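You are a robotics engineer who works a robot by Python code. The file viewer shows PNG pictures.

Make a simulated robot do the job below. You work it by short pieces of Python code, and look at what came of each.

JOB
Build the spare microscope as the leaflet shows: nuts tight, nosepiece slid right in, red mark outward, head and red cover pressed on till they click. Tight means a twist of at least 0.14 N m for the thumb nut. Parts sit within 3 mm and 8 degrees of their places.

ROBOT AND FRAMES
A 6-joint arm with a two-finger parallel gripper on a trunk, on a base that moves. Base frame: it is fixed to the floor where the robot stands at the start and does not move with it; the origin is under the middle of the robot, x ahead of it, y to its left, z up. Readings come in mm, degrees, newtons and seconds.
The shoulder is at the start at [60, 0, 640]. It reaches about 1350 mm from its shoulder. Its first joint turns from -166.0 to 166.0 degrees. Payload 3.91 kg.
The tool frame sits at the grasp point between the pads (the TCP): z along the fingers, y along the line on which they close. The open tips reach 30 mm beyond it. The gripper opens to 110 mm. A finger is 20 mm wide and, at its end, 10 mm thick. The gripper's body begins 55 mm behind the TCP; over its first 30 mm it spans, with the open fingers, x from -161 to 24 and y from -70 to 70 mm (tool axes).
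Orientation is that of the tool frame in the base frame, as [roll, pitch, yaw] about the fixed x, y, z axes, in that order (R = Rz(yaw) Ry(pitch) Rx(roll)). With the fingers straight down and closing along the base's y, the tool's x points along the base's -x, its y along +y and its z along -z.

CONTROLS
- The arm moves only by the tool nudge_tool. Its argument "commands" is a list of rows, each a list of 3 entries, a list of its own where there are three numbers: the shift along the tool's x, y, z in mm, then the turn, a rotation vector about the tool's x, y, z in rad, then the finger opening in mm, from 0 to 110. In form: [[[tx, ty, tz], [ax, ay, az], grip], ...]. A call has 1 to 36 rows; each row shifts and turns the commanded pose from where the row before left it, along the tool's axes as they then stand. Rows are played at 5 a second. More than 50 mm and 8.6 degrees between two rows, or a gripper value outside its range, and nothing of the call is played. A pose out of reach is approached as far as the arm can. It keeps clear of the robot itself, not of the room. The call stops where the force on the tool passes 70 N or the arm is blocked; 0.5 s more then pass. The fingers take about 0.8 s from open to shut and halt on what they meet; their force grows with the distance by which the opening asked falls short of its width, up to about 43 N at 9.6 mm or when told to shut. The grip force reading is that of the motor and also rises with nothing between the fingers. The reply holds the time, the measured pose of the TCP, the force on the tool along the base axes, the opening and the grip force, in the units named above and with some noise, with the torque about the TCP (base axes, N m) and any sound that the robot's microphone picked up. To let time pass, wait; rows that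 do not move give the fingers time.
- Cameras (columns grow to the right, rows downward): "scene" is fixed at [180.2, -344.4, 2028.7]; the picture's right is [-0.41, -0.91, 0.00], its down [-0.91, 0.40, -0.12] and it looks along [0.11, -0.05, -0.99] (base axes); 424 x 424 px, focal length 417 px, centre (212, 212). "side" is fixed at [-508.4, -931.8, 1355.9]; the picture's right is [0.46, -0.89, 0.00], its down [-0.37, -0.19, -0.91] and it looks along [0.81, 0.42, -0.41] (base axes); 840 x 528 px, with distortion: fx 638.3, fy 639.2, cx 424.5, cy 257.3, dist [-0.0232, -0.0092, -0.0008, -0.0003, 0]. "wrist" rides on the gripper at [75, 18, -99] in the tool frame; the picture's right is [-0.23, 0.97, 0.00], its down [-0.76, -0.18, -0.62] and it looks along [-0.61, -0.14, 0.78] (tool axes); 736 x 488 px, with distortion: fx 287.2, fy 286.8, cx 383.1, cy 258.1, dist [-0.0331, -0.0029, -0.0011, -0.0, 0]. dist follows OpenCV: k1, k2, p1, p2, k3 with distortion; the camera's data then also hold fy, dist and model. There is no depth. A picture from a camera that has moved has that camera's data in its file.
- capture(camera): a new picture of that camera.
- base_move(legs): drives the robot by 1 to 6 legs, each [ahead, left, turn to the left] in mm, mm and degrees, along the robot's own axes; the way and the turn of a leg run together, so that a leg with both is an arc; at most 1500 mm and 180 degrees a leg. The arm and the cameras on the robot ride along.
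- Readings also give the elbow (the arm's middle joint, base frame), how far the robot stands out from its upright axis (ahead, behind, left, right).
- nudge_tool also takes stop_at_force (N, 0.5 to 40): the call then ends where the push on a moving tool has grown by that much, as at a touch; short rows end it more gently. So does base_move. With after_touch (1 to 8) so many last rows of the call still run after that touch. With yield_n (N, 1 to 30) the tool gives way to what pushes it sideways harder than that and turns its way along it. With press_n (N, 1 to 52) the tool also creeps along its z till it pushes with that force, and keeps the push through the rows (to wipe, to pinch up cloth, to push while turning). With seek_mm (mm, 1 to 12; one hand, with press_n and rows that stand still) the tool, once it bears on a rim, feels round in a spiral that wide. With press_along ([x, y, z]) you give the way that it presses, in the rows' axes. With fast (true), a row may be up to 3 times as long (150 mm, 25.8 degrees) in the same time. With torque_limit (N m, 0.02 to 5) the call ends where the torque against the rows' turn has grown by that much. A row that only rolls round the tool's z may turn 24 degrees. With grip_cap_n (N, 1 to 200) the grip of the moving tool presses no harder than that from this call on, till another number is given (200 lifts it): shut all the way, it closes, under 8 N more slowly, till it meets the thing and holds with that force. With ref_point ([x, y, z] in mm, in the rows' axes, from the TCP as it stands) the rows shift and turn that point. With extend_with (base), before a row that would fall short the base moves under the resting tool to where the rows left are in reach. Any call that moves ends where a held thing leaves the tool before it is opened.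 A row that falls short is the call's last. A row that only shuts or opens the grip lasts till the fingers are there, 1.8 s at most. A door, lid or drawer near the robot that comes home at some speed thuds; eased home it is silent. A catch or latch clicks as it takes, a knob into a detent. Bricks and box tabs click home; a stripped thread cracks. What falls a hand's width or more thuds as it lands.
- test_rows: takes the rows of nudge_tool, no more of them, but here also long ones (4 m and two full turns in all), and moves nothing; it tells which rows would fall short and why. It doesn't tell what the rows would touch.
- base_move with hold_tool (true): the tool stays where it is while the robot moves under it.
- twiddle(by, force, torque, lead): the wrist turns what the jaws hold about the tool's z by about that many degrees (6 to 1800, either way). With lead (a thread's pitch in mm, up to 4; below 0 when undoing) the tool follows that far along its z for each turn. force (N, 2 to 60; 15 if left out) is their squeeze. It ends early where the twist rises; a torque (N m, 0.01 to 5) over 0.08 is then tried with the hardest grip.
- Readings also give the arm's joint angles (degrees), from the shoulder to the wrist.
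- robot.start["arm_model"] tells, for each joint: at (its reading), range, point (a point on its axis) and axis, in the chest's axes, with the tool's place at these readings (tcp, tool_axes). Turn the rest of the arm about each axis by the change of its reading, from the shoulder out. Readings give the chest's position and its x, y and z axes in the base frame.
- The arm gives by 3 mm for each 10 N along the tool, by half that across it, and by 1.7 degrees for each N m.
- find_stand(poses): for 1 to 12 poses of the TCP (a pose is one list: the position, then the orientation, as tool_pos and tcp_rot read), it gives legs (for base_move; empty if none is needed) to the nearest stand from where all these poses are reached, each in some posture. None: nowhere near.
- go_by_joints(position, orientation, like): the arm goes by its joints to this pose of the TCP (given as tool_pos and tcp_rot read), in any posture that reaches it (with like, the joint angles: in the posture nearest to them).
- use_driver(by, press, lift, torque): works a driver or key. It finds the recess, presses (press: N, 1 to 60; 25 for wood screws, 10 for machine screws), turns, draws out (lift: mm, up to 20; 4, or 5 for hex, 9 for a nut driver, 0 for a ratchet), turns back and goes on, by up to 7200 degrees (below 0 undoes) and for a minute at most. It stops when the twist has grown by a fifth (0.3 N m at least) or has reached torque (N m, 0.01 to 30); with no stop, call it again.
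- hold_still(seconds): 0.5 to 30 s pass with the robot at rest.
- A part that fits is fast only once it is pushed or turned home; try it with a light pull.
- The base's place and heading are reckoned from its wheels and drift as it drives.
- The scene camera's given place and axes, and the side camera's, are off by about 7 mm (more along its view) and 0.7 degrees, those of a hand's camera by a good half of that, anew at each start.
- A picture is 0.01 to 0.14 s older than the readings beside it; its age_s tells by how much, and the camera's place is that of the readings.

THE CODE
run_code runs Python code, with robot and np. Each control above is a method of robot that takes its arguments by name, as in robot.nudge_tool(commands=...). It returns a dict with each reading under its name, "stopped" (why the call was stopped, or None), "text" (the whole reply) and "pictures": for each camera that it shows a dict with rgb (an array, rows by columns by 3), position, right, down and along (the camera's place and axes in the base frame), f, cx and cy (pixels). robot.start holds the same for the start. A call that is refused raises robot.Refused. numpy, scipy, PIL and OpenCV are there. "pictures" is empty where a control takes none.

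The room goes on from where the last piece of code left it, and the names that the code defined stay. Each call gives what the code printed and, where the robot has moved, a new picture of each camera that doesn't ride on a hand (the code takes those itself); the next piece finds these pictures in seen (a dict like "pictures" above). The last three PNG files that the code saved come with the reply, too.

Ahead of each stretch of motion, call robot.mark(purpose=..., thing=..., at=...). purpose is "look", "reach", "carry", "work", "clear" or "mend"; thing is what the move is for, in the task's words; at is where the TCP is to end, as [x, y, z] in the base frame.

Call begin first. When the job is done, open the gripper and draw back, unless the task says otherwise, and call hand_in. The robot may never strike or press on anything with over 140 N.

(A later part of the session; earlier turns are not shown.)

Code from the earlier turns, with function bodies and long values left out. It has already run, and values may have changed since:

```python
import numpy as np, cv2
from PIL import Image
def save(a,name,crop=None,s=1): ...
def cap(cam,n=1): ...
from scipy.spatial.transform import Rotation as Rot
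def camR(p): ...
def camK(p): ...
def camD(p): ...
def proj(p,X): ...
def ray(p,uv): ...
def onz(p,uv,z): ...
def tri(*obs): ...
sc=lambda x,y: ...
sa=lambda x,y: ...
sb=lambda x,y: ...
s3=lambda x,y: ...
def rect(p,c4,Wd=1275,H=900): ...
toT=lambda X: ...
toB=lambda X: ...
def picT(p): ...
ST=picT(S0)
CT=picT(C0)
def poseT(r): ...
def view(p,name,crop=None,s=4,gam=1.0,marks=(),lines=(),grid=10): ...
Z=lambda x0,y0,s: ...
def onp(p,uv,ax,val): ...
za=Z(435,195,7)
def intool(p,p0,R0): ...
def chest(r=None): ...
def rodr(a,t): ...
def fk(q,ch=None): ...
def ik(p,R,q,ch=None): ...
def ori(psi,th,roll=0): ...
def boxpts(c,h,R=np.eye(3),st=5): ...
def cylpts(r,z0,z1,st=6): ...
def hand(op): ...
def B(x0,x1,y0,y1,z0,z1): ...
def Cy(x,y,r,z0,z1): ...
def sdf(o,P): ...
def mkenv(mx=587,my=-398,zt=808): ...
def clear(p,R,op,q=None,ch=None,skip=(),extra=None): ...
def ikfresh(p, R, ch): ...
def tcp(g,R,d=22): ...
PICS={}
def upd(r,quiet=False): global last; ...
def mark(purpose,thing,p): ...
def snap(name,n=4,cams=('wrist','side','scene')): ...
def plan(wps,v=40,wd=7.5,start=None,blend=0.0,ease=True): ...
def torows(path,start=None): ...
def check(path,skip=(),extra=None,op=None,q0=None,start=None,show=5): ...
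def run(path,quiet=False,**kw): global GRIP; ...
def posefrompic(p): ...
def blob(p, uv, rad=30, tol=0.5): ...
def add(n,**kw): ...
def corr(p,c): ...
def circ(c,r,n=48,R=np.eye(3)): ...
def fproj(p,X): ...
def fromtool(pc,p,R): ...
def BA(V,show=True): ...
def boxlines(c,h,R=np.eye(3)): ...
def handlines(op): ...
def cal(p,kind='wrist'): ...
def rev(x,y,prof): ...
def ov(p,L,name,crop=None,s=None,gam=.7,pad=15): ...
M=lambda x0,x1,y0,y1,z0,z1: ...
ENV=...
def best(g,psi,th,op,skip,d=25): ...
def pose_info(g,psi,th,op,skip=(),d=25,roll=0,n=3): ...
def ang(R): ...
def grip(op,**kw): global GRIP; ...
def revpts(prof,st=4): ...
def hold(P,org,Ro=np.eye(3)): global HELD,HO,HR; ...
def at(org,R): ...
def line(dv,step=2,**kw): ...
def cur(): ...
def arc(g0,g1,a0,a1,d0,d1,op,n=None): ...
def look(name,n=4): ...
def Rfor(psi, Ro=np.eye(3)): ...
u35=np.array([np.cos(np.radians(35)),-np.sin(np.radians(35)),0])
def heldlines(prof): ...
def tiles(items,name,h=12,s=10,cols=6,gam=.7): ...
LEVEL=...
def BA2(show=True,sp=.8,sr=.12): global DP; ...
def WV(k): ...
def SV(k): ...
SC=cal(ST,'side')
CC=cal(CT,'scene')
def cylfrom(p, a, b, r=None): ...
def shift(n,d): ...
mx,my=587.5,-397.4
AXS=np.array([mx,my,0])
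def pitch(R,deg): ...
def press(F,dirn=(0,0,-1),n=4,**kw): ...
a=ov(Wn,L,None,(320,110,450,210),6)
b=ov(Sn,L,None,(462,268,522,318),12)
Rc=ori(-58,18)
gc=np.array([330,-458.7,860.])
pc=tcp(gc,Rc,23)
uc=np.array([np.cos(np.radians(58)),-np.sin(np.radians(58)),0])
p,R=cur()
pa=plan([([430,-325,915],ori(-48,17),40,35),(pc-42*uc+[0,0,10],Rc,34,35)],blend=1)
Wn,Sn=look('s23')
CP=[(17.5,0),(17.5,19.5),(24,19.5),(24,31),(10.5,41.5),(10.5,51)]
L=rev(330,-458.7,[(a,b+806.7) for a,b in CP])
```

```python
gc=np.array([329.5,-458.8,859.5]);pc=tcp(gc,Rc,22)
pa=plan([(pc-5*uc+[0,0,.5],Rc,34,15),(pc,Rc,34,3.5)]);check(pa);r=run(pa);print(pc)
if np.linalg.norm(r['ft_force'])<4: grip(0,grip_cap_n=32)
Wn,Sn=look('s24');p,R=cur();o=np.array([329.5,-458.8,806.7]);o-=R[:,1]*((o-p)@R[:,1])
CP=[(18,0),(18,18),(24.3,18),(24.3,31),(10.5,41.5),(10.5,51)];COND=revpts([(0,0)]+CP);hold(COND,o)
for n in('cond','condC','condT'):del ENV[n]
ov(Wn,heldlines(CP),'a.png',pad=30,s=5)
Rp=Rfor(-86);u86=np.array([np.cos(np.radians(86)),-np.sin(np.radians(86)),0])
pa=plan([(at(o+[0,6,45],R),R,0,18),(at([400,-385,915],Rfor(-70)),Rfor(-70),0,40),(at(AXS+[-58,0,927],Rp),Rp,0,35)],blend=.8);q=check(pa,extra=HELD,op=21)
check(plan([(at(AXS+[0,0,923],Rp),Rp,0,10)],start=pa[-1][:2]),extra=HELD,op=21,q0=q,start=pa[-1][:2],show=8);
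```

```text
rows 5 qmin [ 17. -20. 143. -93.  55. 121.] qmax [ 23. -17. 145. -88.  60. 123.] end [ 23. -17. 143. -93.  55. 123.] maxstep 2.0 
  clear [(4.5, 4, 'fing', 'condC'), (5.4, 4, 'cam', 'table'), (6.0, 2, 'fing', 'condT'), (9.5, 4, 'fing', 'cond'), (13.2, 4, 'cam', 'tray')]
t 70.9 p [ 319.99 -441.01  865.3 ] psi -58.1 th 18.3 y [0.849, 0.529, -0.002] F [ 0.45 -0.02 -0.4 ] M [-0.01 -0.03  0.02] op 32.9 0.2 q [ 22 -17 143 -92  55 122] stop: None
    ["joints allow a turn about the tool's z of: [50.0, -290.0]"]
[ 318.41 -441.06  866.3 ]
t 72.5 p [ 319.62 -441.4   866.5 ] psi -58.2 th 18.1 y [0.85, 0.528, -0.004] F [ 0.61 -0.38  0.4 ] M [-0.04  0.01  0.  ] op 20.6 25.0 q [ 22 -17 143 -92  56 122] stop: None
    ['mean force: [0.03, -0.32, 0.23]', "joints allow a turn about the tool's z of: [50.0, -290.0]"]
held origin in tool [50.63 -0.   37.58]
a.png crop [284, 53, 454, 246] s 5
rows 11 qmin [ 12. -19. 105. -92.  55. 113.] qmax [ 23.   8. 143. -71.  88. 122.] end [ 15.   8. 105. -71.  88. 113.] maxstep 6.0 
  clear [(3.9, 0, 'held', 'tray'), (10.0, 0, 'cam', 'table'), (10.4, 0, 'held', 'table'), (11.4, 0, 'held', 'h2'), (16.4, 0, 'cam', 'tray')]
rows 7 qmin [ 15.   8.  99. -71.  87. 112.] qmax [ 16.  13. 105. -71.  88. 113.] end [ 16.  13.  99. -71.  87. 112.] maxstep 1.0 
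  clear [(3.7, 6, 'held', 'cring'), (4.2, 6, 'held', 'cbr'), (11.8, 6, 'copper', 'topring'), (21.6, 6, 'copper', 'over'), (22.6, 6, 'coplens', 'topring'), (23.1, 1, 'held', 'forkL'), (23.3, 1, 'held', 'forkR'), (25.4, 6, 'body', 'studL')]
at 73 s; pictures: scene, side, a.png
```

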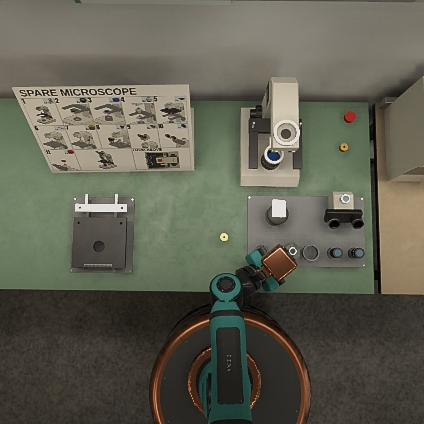

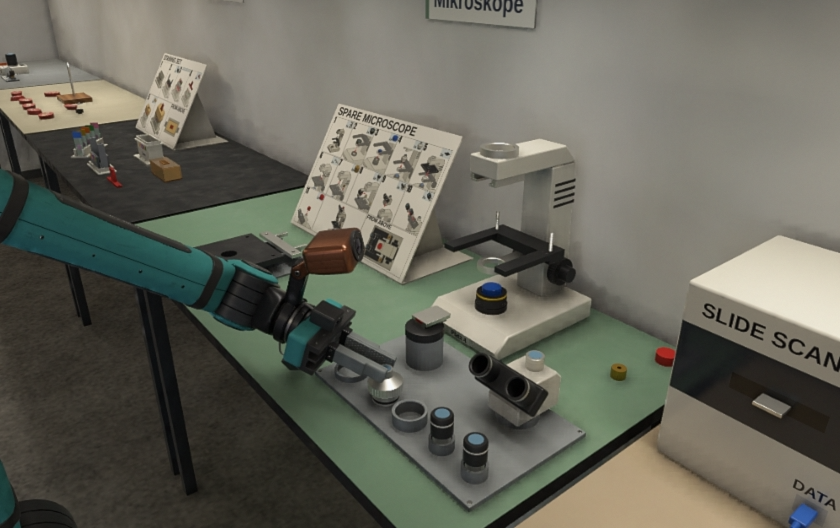

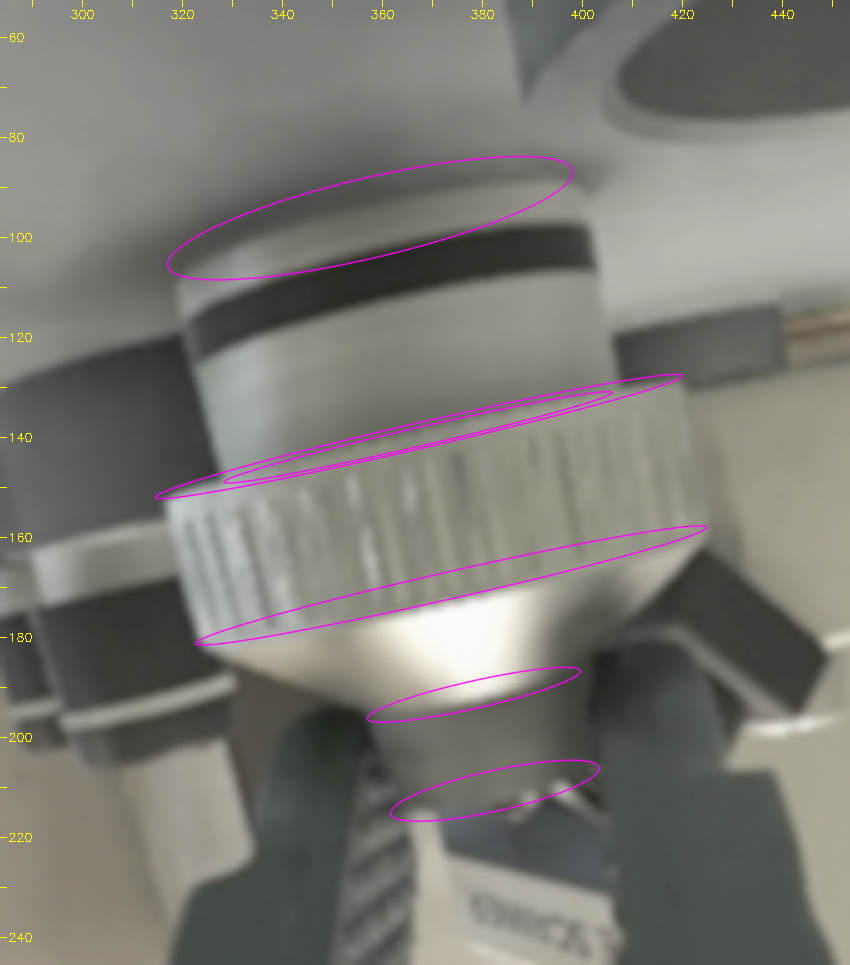

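```python
CP=[(18,1.3),(18,18.3),(24,18.3),(24,31.3),(11,41.5),(11,51)]
pa=plan([(at(o+[0,6,45],R),R,0,18),(at([400,-385,915],Rfor(-70)),Rfor(-70),0,40),(at(AXS+[-58,0,929],Rp),Rp,0,35),(at(AXS+[-4,0,924],Rp),Rp,0,16),(at(AXS+[0,0,923],Rp),Rp,0,3)],blend=.8);q=check(pa,extra=HELD,op=21)
mark('carry','condenser',at(AXS+[0,0,901],Rp));r=run(pa)
Wn,Sn=look('s25');p,R=cur();print(p+R@HO)
L=heldlines(CP)+rev(mx,my,[(25,911.5),(25,919.5),(18.7,919.5)])
ov(Wn,L,'b.png',pad=20,s=6);ov(Sn,L,'c.png',(455,215,525,285),13);
```

```text
rows 16 qmin [ 12. -19.  99. -92.  55. 112.] qmax [ 23.  13. 143. -71.  87. 122.] end [ 16.  13.  99. -71.  87. 112.] maxstep 6.0 
  clear [(3.7, 15, 'held', 'cring'), (3.9, 0, 'held', 'tray'), (4.2, 15, 'held', 'cbr'), (10.0, 0, 'cam', 'table'), (10.4, 0, 'held', 'table')]
t 76.1 p [ 586.56 -376.78  982.9 ] psi -85.7 th 18.4 y [0.997, 0.076, -0.004] F [ 0.36 -0.06 -1.2 ] M [0.05 0.   0.02] op 20.5 24.8 q [ 16  13  99 -72  87 112] stop: None
    ["joints allow a turn about the tool's z of: [60.0, -280.0]"]
[ 587.82 -396.42  922.99]
b.png crop [272, 23, 444, 237] s 6
c.png crop [455, 215, 525, 285] s 13
at 76 s; pictures: scene, side, b.png, c.png
```

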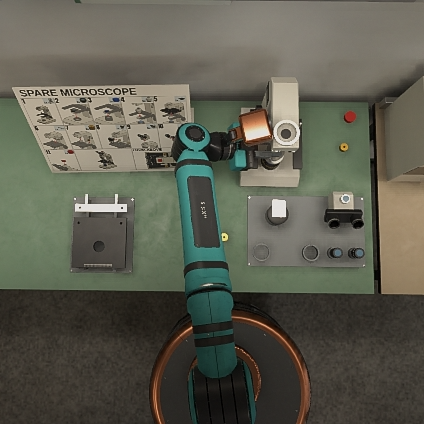

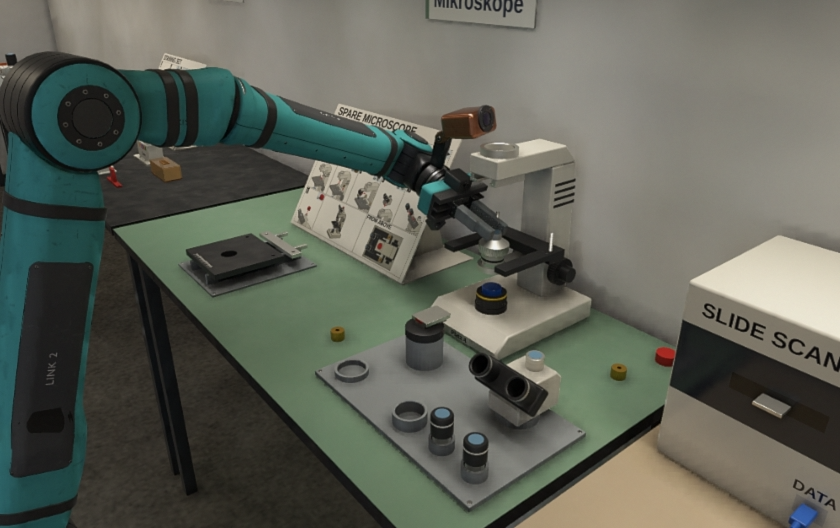

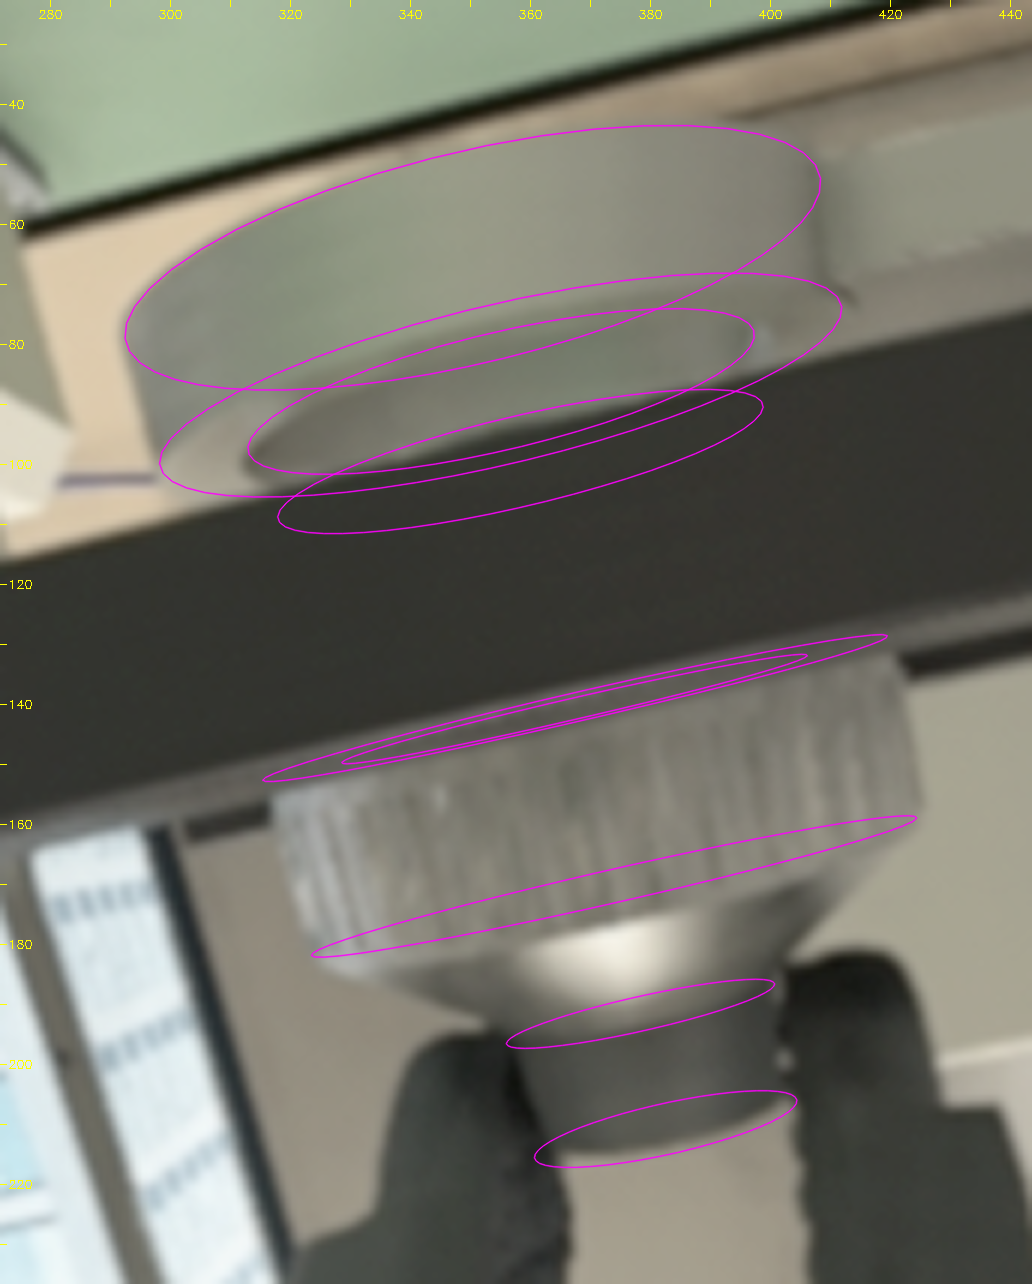

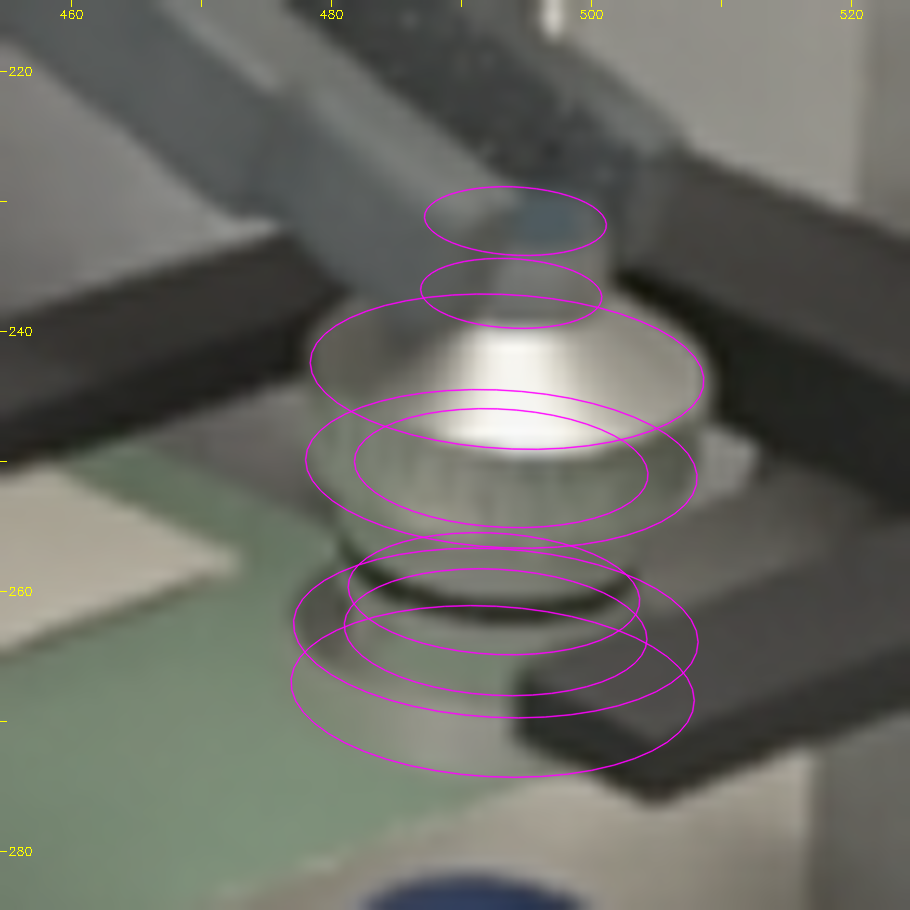

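```python
HO0,HR0=HO.copy(),HR.copy()
def tilt_in_hand(deg,zp):
    global HO,HR
    piv=HO0+HR0@[0,0,zp];Q=Rot.from_euler('y',deg,degrees=True).as_matrix();HR=Q@HR0;HO=piv+Q@(HO0-piv)
A=[];Bm=[]
for t in(0,3,5):
    tilt_in_hand(t,47);print(t,p+R@HO)
    L=heldlines([(18,1.3),(18,5.5),(24,31.3),(11,51)])
    A.append(ov(Wn,L,None,(305,120,435,225),4));Bm.append(ov(Sn,L,None,(473,225,513,270),13))
Image.fromarray(np.vstack([np.hstack(A),np.hstack(Bm)])).save('a.png')
Image.fromarray(np.hstack([view(PICS[k]['wrist'],None,(305,120,435,225),5,.7) for k in('s24','s25')])).save('b.png')
```

```text
0 [ 587.82 -396.42  922.99]
3 [ 587.63 -393.97  923.07]
5 [ 587.51 -392.34  923.19]
at 76 s; pictures: a.png, b.png
```

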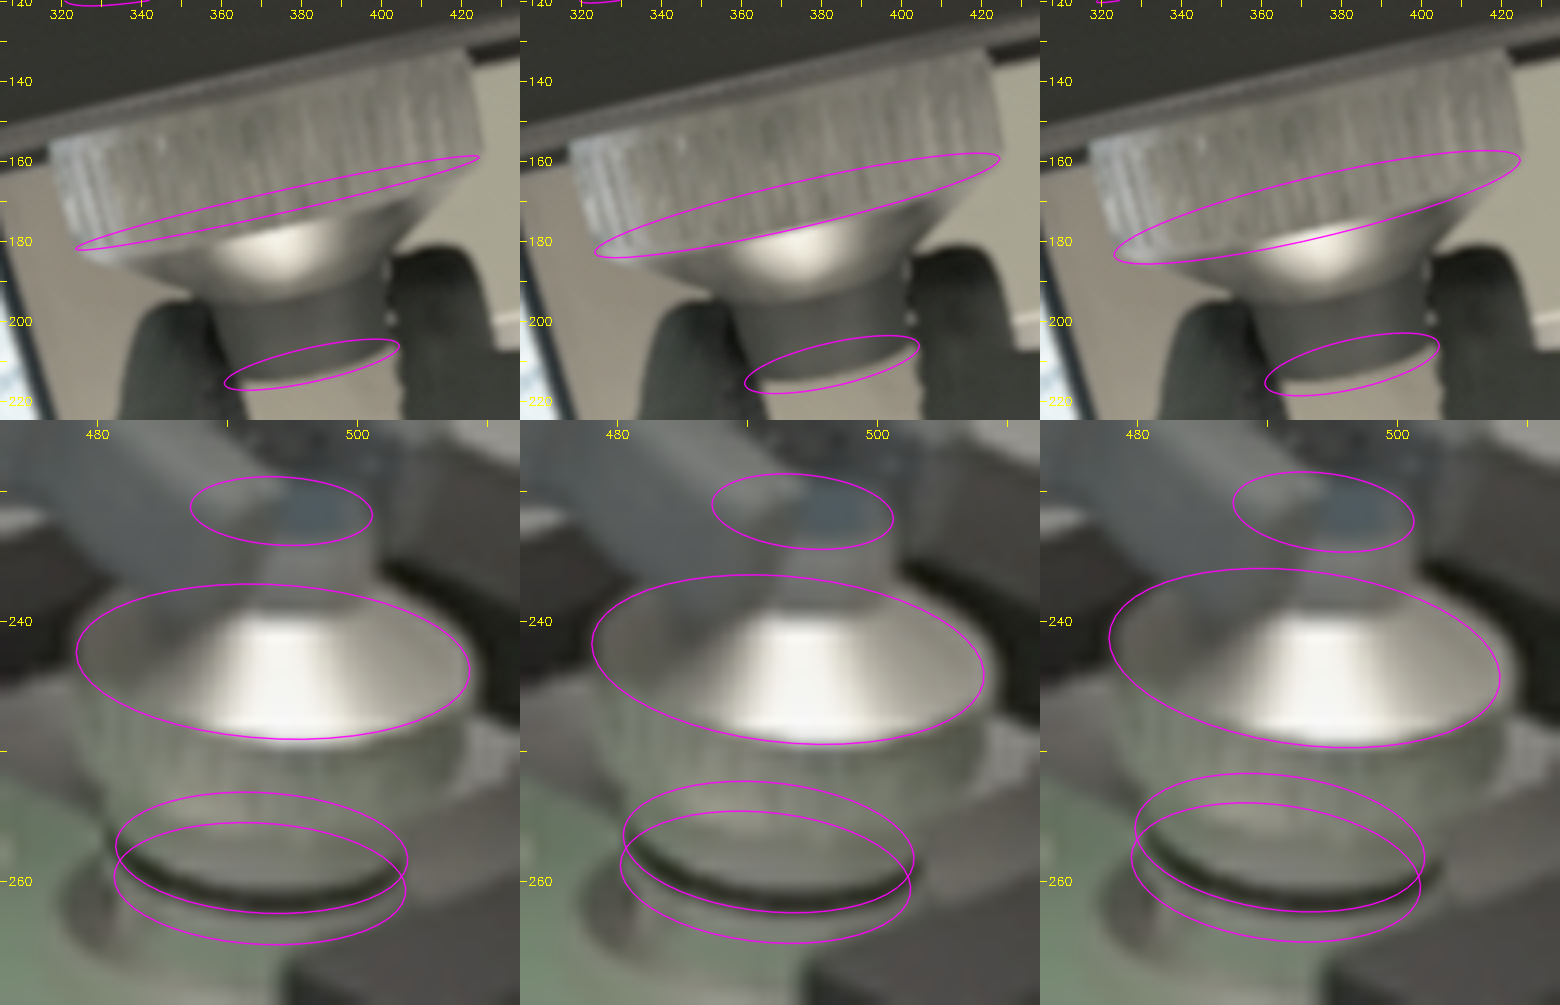

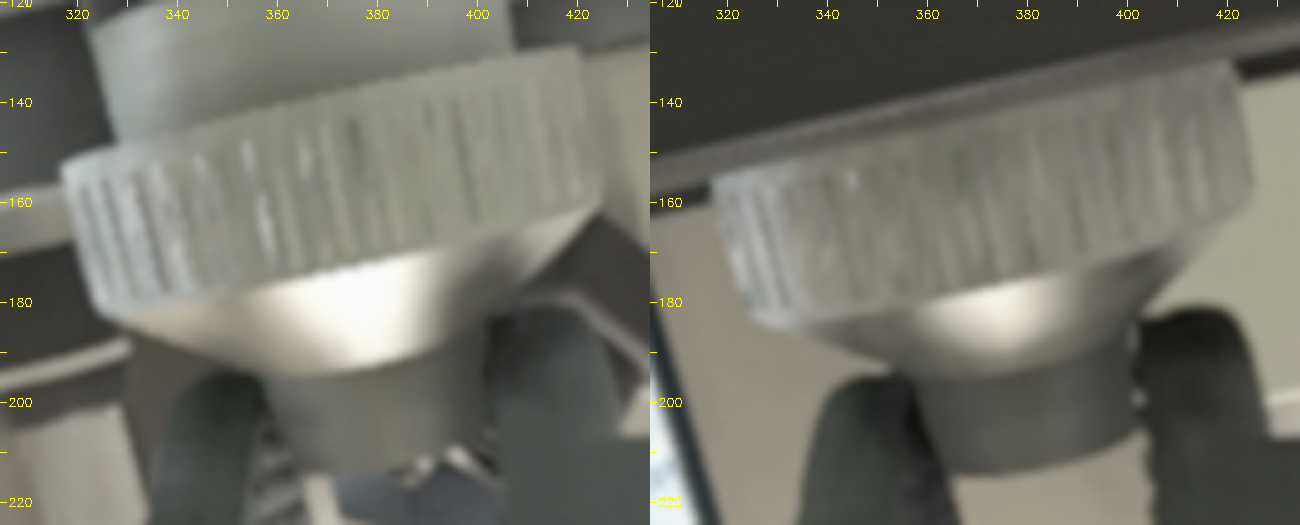

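```python
tilt_in_hand(3.3,47);hold(COND,p+R@HO+[0,-.7,0],R@HR)
Rp=Rfor(-86);print(ang(Rp))
pa=plan([(at(AXS+[0,0,920.5],Rp),Rp,0,2)],wd=1.5);r=run(pa);p,R=cur();print(p+R@HO)
dv=AXS+[0,0,918.5]-(p+R@HO)
r=upd(robot.nudge_tool(commands=[[(R.T@dv).tolist(),[0,0,0],0]]+[[[0,0,0],[0,0,0],0]]*7,press_n=3,press_along=(R.T@[0,0,-1.]).tolist()))
Wn,Sn=look('s26');p,R=cur();print(p+R@HO)
L=heldlines(CP)+rev(mx,my,[(25,911.5),(25,919.5),(18.7,919.5)])
ov(Wn,L,'b.png',pad=20,s=4);ov(Sn,L,'c.png',(455,215,525,285),10);
```

```text
held origin in tool [51.18 -0.05 35.65]
[-86.    14.8   -0.25]
t 77.3 p [ 587.34 -375.11  980.4 ] psi -86.1 th 14.8 y [0.998, 0.068, -0.003] F [ 0.94  0.1  -1.  ] M [ 0.04 -0.    0.01] op 20.5 24.9 q [ 15  13 100 -74  89 114] stop: None
    ["joints allow a turn about the tool's z of: [50.0, -280.0]"]
[ 588.59 -396.47  921.81]
t 79.2 p [ 585.71 -376.84  971.9 ] psi -86.0 th 14.8 y [0.998, 0.07, -0.002] F [ 0.74  0.78 -0.6 ] M [ 0.02  0.01 -0.04] op 20.5 24.7 q [ 16  13 100 -74  88 114] stop: None
    ['mean force: [0.88, 0.16, -0.5]', "joints allow a turn about the tool's z of: [50.0, -280.0]"]
[ 587.03 -398.19  913.31]
b.png crop [278, 53, 444, 237] s 4
c.png crop [455, 215, 525, 285] s 10
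at 79 s; pictures: scene, side, b.png, c.png
```

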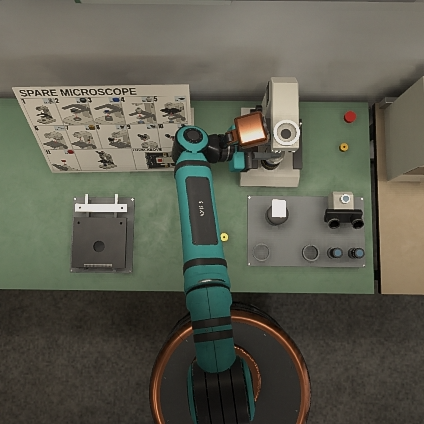

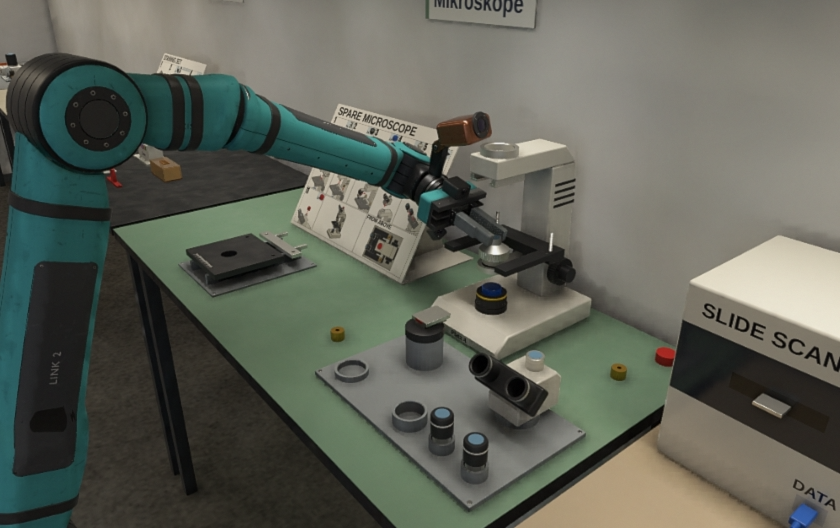

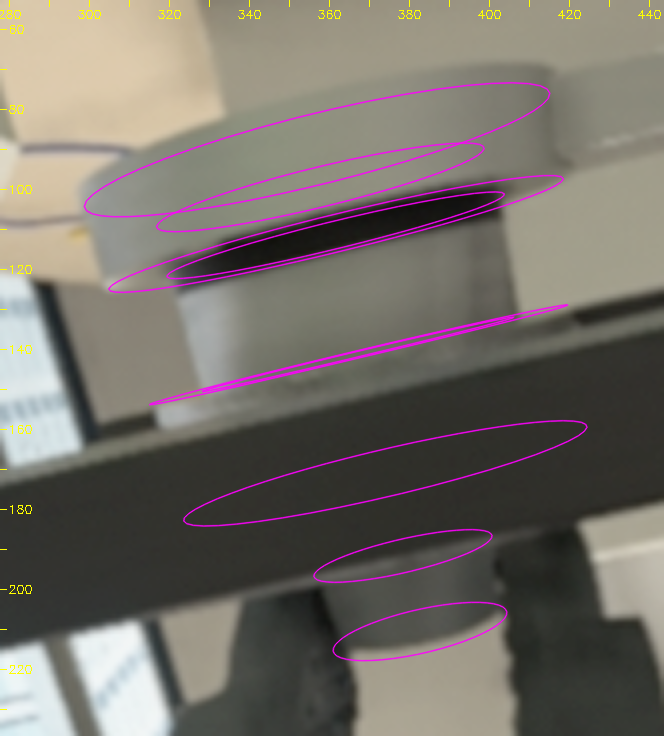

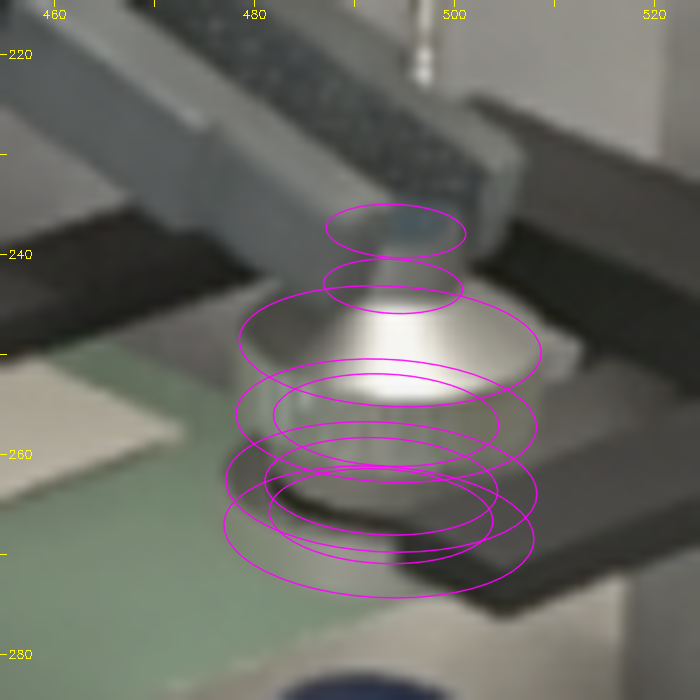

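```python
r=line([0,0,-16],2,stop_at_force=4);p,R=cur();o=p+R@HO;print(o)
if o[2]<903:
    GRIP=34;pa=plan([(p+[0,4,16],R,34,12),(p+[-55,40,32],R,36,30)],blend=.5);check(pa)
    mark('clear','condenser',pa[-1][0]);r=run([(p,R,34)]+pa)
    ENV['condS']=Cy(mx,my,24,919,934);ENV['condSC']=Cy(mx,my,17.5,919,938);ENV['condST']=Cy(mx,my,11,919,951.5)
Wn,Sn=look('s27');L=rev(mx,my,[(a,b+901.2) for a,b in CP])
ov(Wn,L,'b.png',pad=40,s=5);ov(Sn,L,'c.png',(455,225,525,295),10);
```

```text
t 81.4 p [ 585.93 -376.85  960.6 ] psi -86.1 th 14.8 y [0.998, 0.068, -0.003] F [ 0.8  -0.07 -2.  ] M [ 0.05  0.02 -0.02] op 20.5 24.7 q [ 16  14 101 -74  88 115] stop: stopped in row 8: the force on the tool changed by as much as was asked; the commanded pose now lies on the row's line, as far along as the tool got
    ["joints allow a turn about the tool's z of: [50.0, -280.0]", "stopped in row 8: the force on the tool changed by as much as was asked; the commanded pose now lies on the row's line, as far along as the tool got"]
[ 587.19 -398.21  902.01]
rows 5 qmin [ 12.   9. 100. -74.  88. 114.] qmax [ 16.  14. 104. -73.  92. 115.] end [ 12.   9. 104. -73.  92. 115.] maxstep 2.0 
  clear [(13.4, 0, 'fing', 'forkL'), (14.5, 0, 'body', 'forkL'), (15.4, 0, 'copper', 'over'), (17.4, 0, 'copper', 'topring'), (19.2, 0, 'body', 'forkB')]
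t 83.4 p [ 530.05 -335.72  990.6 ] psi -86.1 th 14.9 y [0.998, 0.069, -0.004] F [-0.07  0.41 -0.6 ] M [-0.01 -0.02 -0.03] op 36.7 0.0 q [ 11   8 105 -73  92 115] stop: None
    ["joints allow a turn about the tool's z of: [50.0, -280.0]"]
b.png crop [374, 0, 549, 164] s 5
c.png crop [455, 225, 525, 295] s 10
at 83 s; pictures: scene, side, b.png, c.png
```

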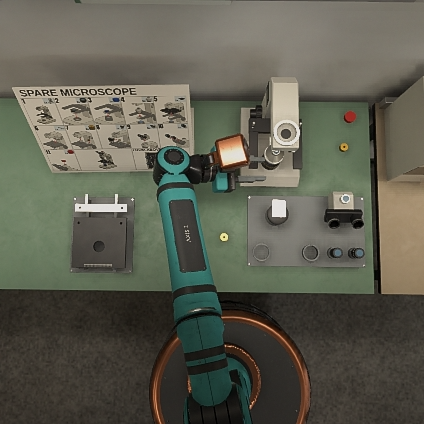

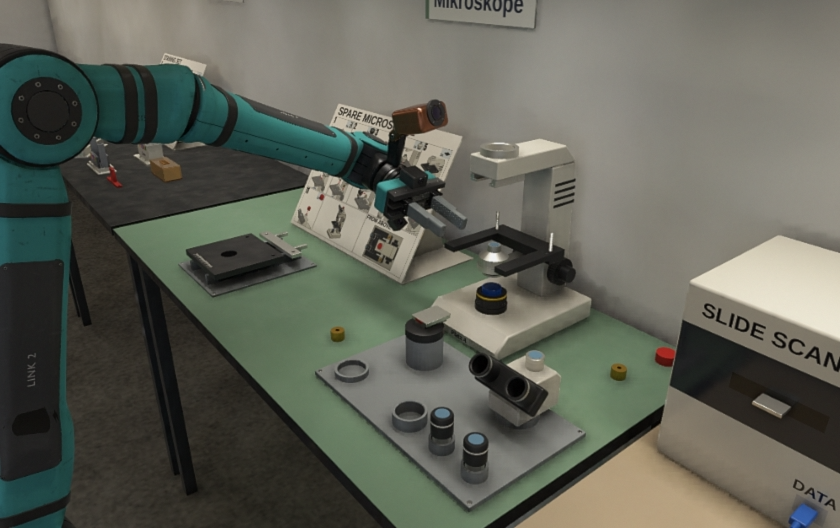

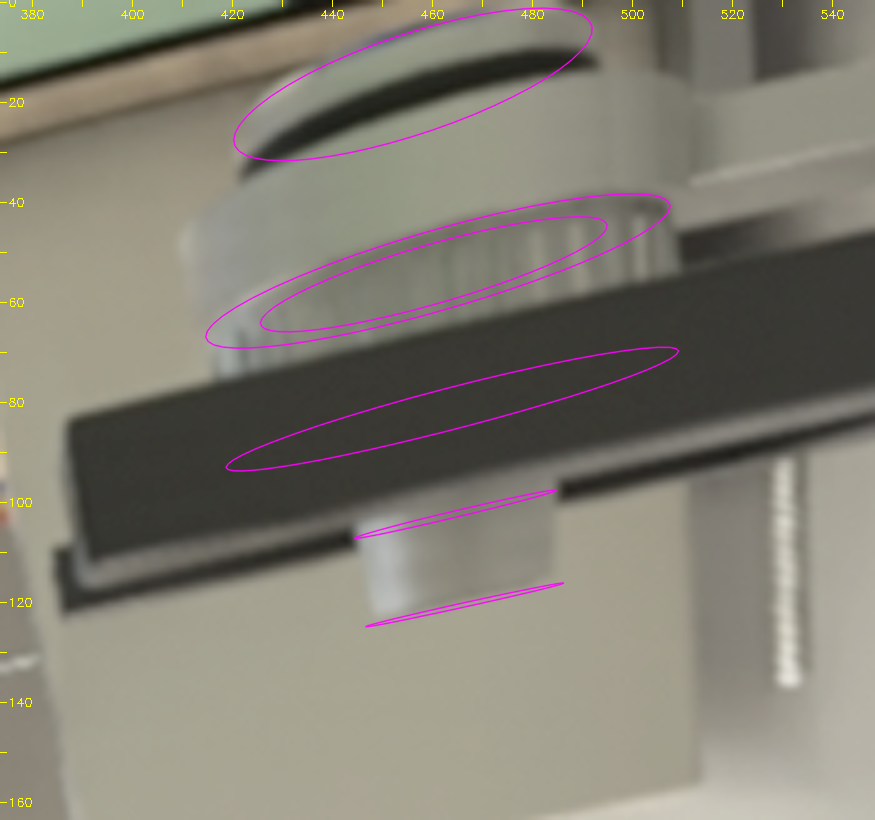

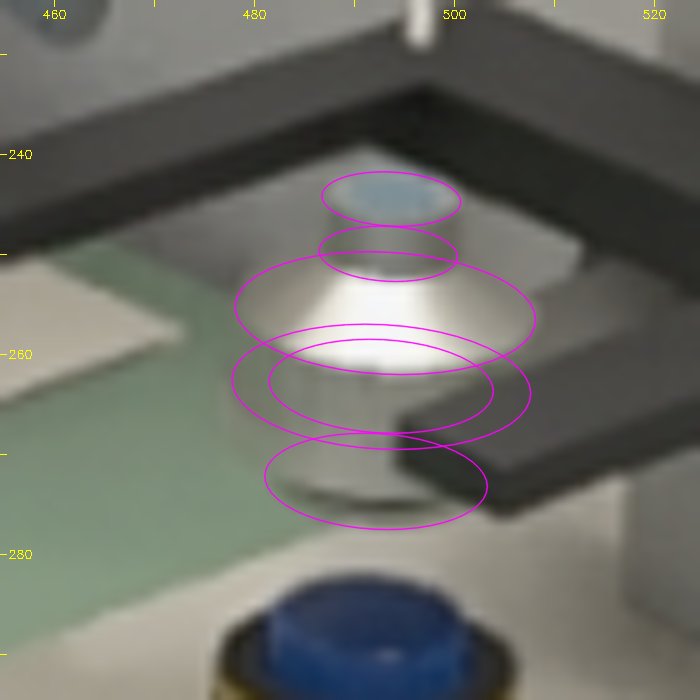

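```python
view(PICS['s27']['wrist'],'a.png',(370,0,736,300),4,.8)
view(SC,'b.png',(170,220,325,305),9,.5)
view(CC,'c.png',(62,186,142,282),11,.7);
```

```text
at 83 s; pictures: a.png, b.png, c.png
```

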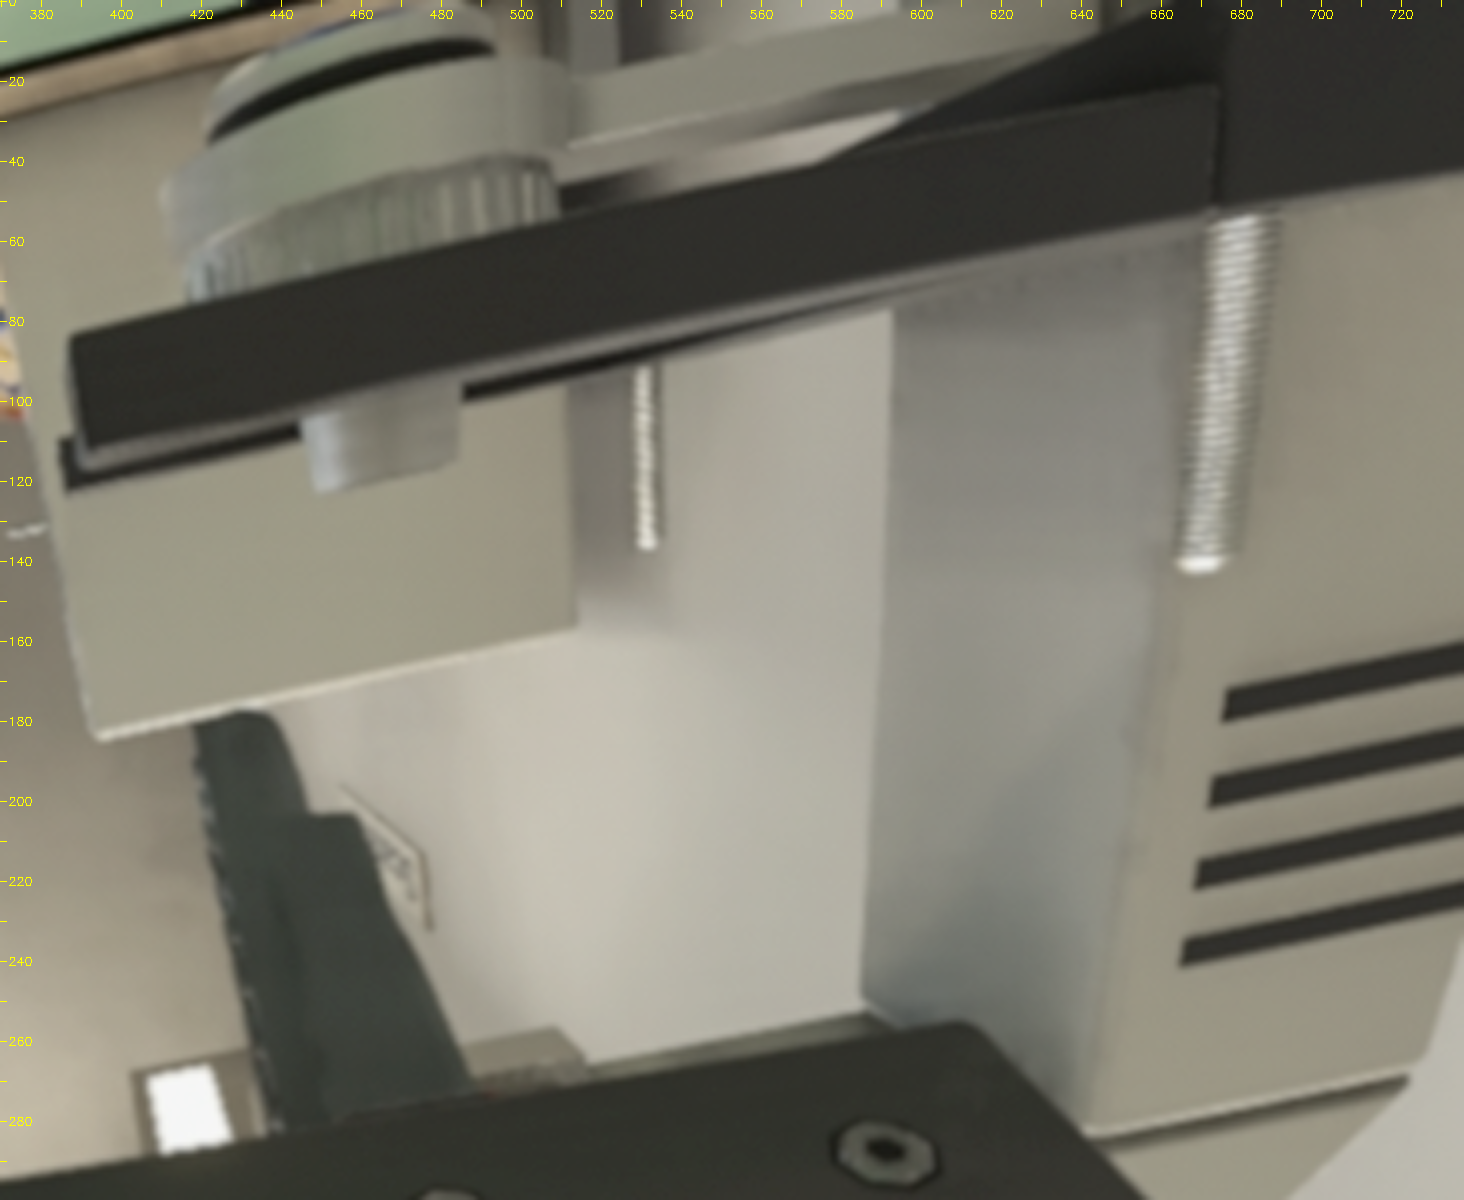

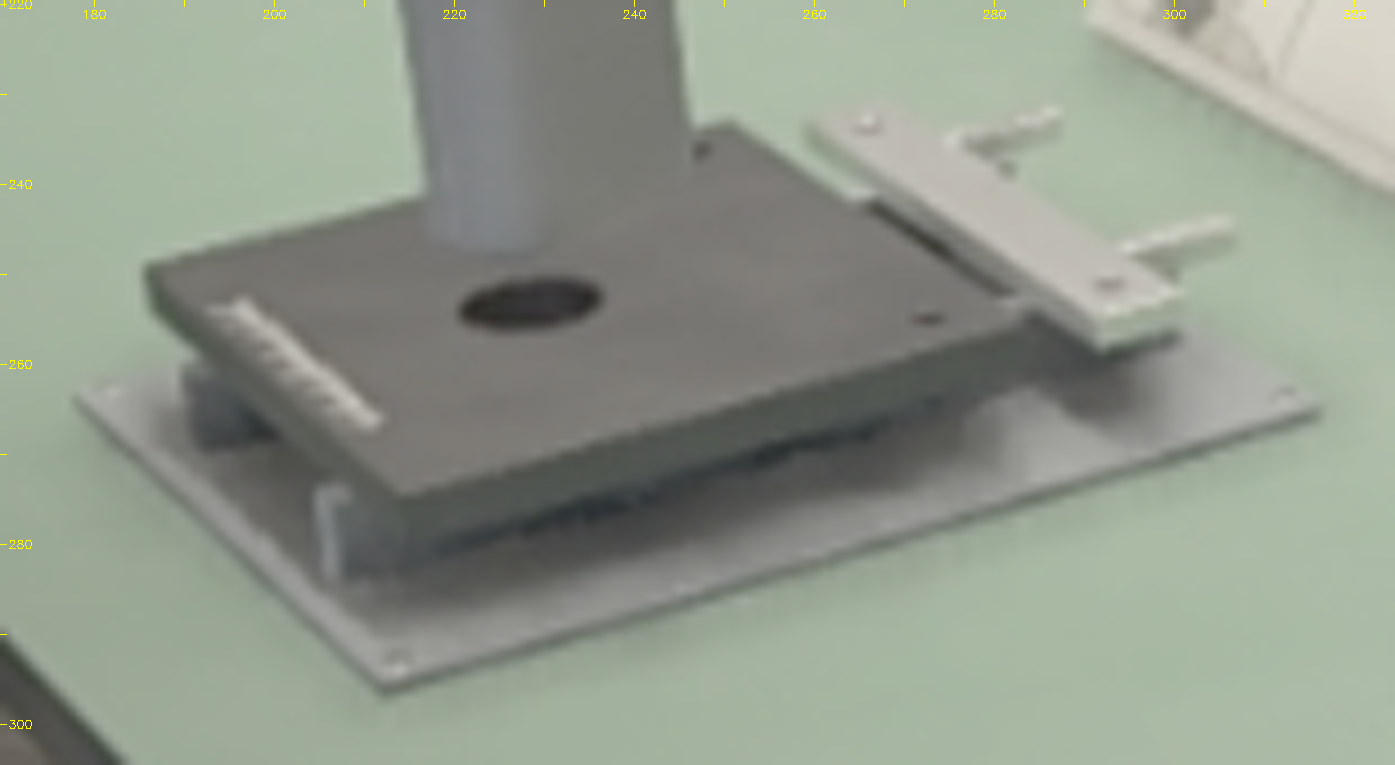

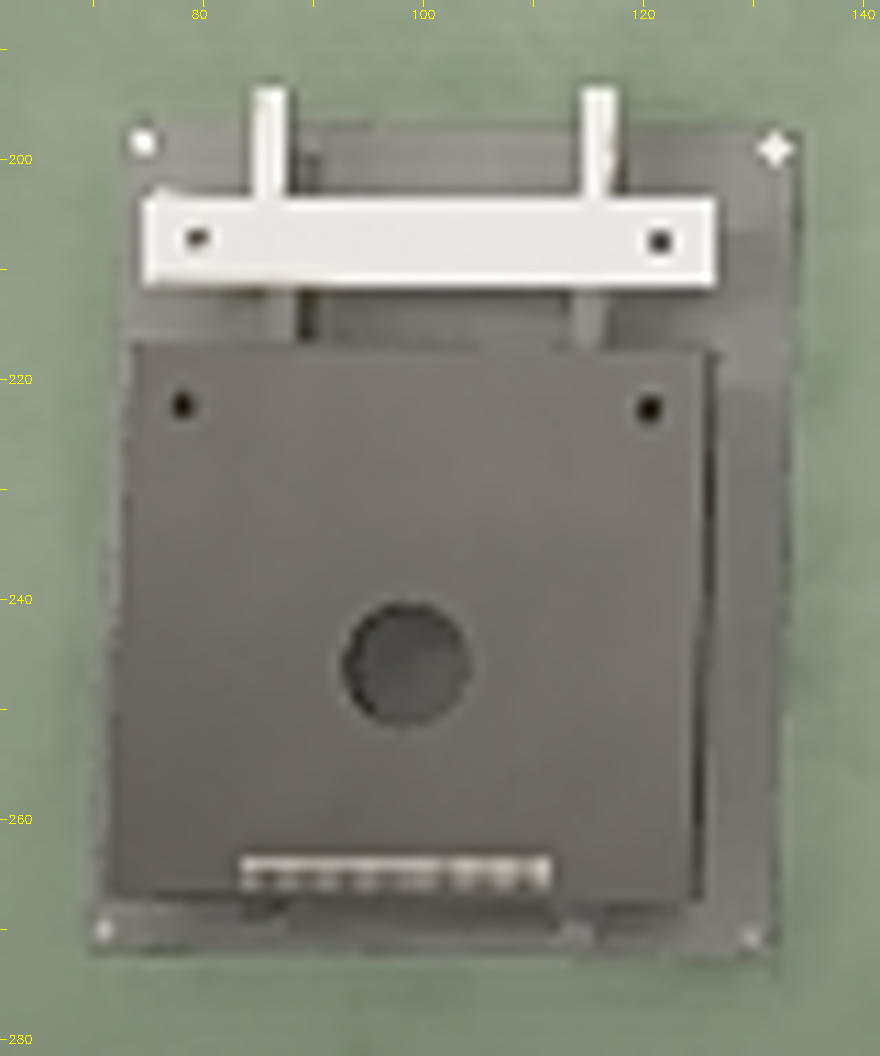

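```python
z27=Z(370,0,4);zs=Z(170,220,9);zc2=Z(62,186,11)
add('studR',s27=z27(650,551));add('studL',s27=z27(1207,575));add('studRb',s27=z27(646,364));add('fLL',s27=z27(86,451));add('fRL',s27=z27(66,494))
add('stageL',side=zs(703,150),scene=zc2(182,405));add('stageR',side=zs(929,319),scene=zc2(649,409));add('stagehole',side=zs(531,304),scene=zc2(406,665))
add('sFL',side=zs(143,266),scene=zc2(105,897));add('sFR',side=zs(402,494),scene=zc2(692,902));add('sBL',side=zs(728,119),scene=zc2(133,343))
add('barL',side=zs(868,124),scene=zc2(197,237));add('barR',side=zs(1110,285),scene=zc2(660,242));add('stFR',side=zs(1288,394),scene=zc2(774,148));add('st2',side=zs(398,663),scene=zc2(751,937));add('st3',side=zs(108,394),scene=zc2(103,930))
LEVEL+=[('stageL','stageR'),('stagehole','stageR'),('sFL','sFR'),('sFL','sBL'),('sFR','stageR'),('st2','st3'),('st2','stFR')];LEVEL.remove(('trayFL','stFR'))
CAL,XP=BA2(False);SC=cal(ST,'side');CC=cal(CT,'scene')
for k in 'studL studR studLb studRb lring fLL fRR stageL stageR stagehole sFL sFR sBL barL barR stFR st2 st3 trayFL tabFR'.split():print(k,XP[k])
print({k:v.round(1).tolist() for k,v in DP.items()})
print('under',onp(SC,zs(405,545),1,XP['sFR'][1]),'rail',onz(SC,zs(328,575),XP['st2'][2]),onz(CC,zc2(590,320),824),onz(CC,zc2(283,320),824))
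print('edge',[onz(CC,q,801) for q in[(100,290.3),(200,291.3)]],[onz(SC,q,801) for q in[(114,230),zs(0,637)]])
```

```text
cost 78.57839279943758 wrist [-1.63  5.37  0.   -0.41  0.25 -0.01] side [-1.9   5.19 -0.71  0.05  0.46 -0.13] scene [-2.01  6.28 13.4  -0.15 -0.01 -0.59] [9.93 1.25] [ -84.82  -15.07 -128.68   22.55  -55.11  -56.76]
studL [ 653.57 -337.27  976.01]
studR [ 654.24 -457.98  975.91]
studLb [ 652.23 -338.41  944.47]
studRb [ 654.57 -457.72  944.07]
lring [ 587.88 -397.49  848.68]
fLL [ 543.16 -328.98  943.2 ]
fRR [ 544.28 -467.89  942.99]
stageL [400.23 143.42 836.05]
stageR [399.99  23.33 836.05]
stagehole [333.47  82.8  836.09]
sFL [273.17 156.21 836.07]
sFR [274.41   7.23 836.1 ]
sBL [414.13 157.58 836.06]
barL [442.92 143.94 831.84]
barR [443.95  23.65 831.82]
stFR [473.56  -0.11 804.14]
st2 [265.26  -2.17 804.08]
st3 [263.85 166.55 803.96]
trayFL [ 293.37 -343.32  807.5 ]
tabFR [ 215.93 -703.66  797.17]
{'s1': [0.4, 0.2, 0.3, -0.0, -0.1, 0.1], 's2': [0.7, 0.4, 0.2, 0.0, -0.0, -0.1], 's27': [0.2, -0.1, 0.3, 0.0, -0.0, 0.0], 's3': [-0.3, -0.1, 0.0, 0.1, 0.1, -0.0], 's4': [-0.5, -0.6, -0.3, -0.0, -0.1, 0.0], 's5': [0.0, -0.2, -0.2, -0.0, -0.0, 0.0], 's6': [-0.5, 0.5, 0.2, -0.0, -0.1, 0.1], 's7': [0.0, -0.1, -0.2, 0.0, 0.0, -0.0], 's8': [0.4, 0.4, -0.5, 0.0, 0.1, 0.1], 's9': [-0.4, -0.4, 0.2, 0.1, 0.0, -0.1]}
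under [273.3    7.23 825.12] rail [269.02  46.06 804.08] [424.35  42.61 824.  ] [422.7  122.68 824.  ]
edge [array([207.84,  81.32, 801.  ]), array([ 210.86, -205.34,  801.  ])] [array([204.86, 448.55, 801.  ]), array([206.03,  66.05, 801.  ])]
at 83 s; pictures: none, as the robot has not moved
```

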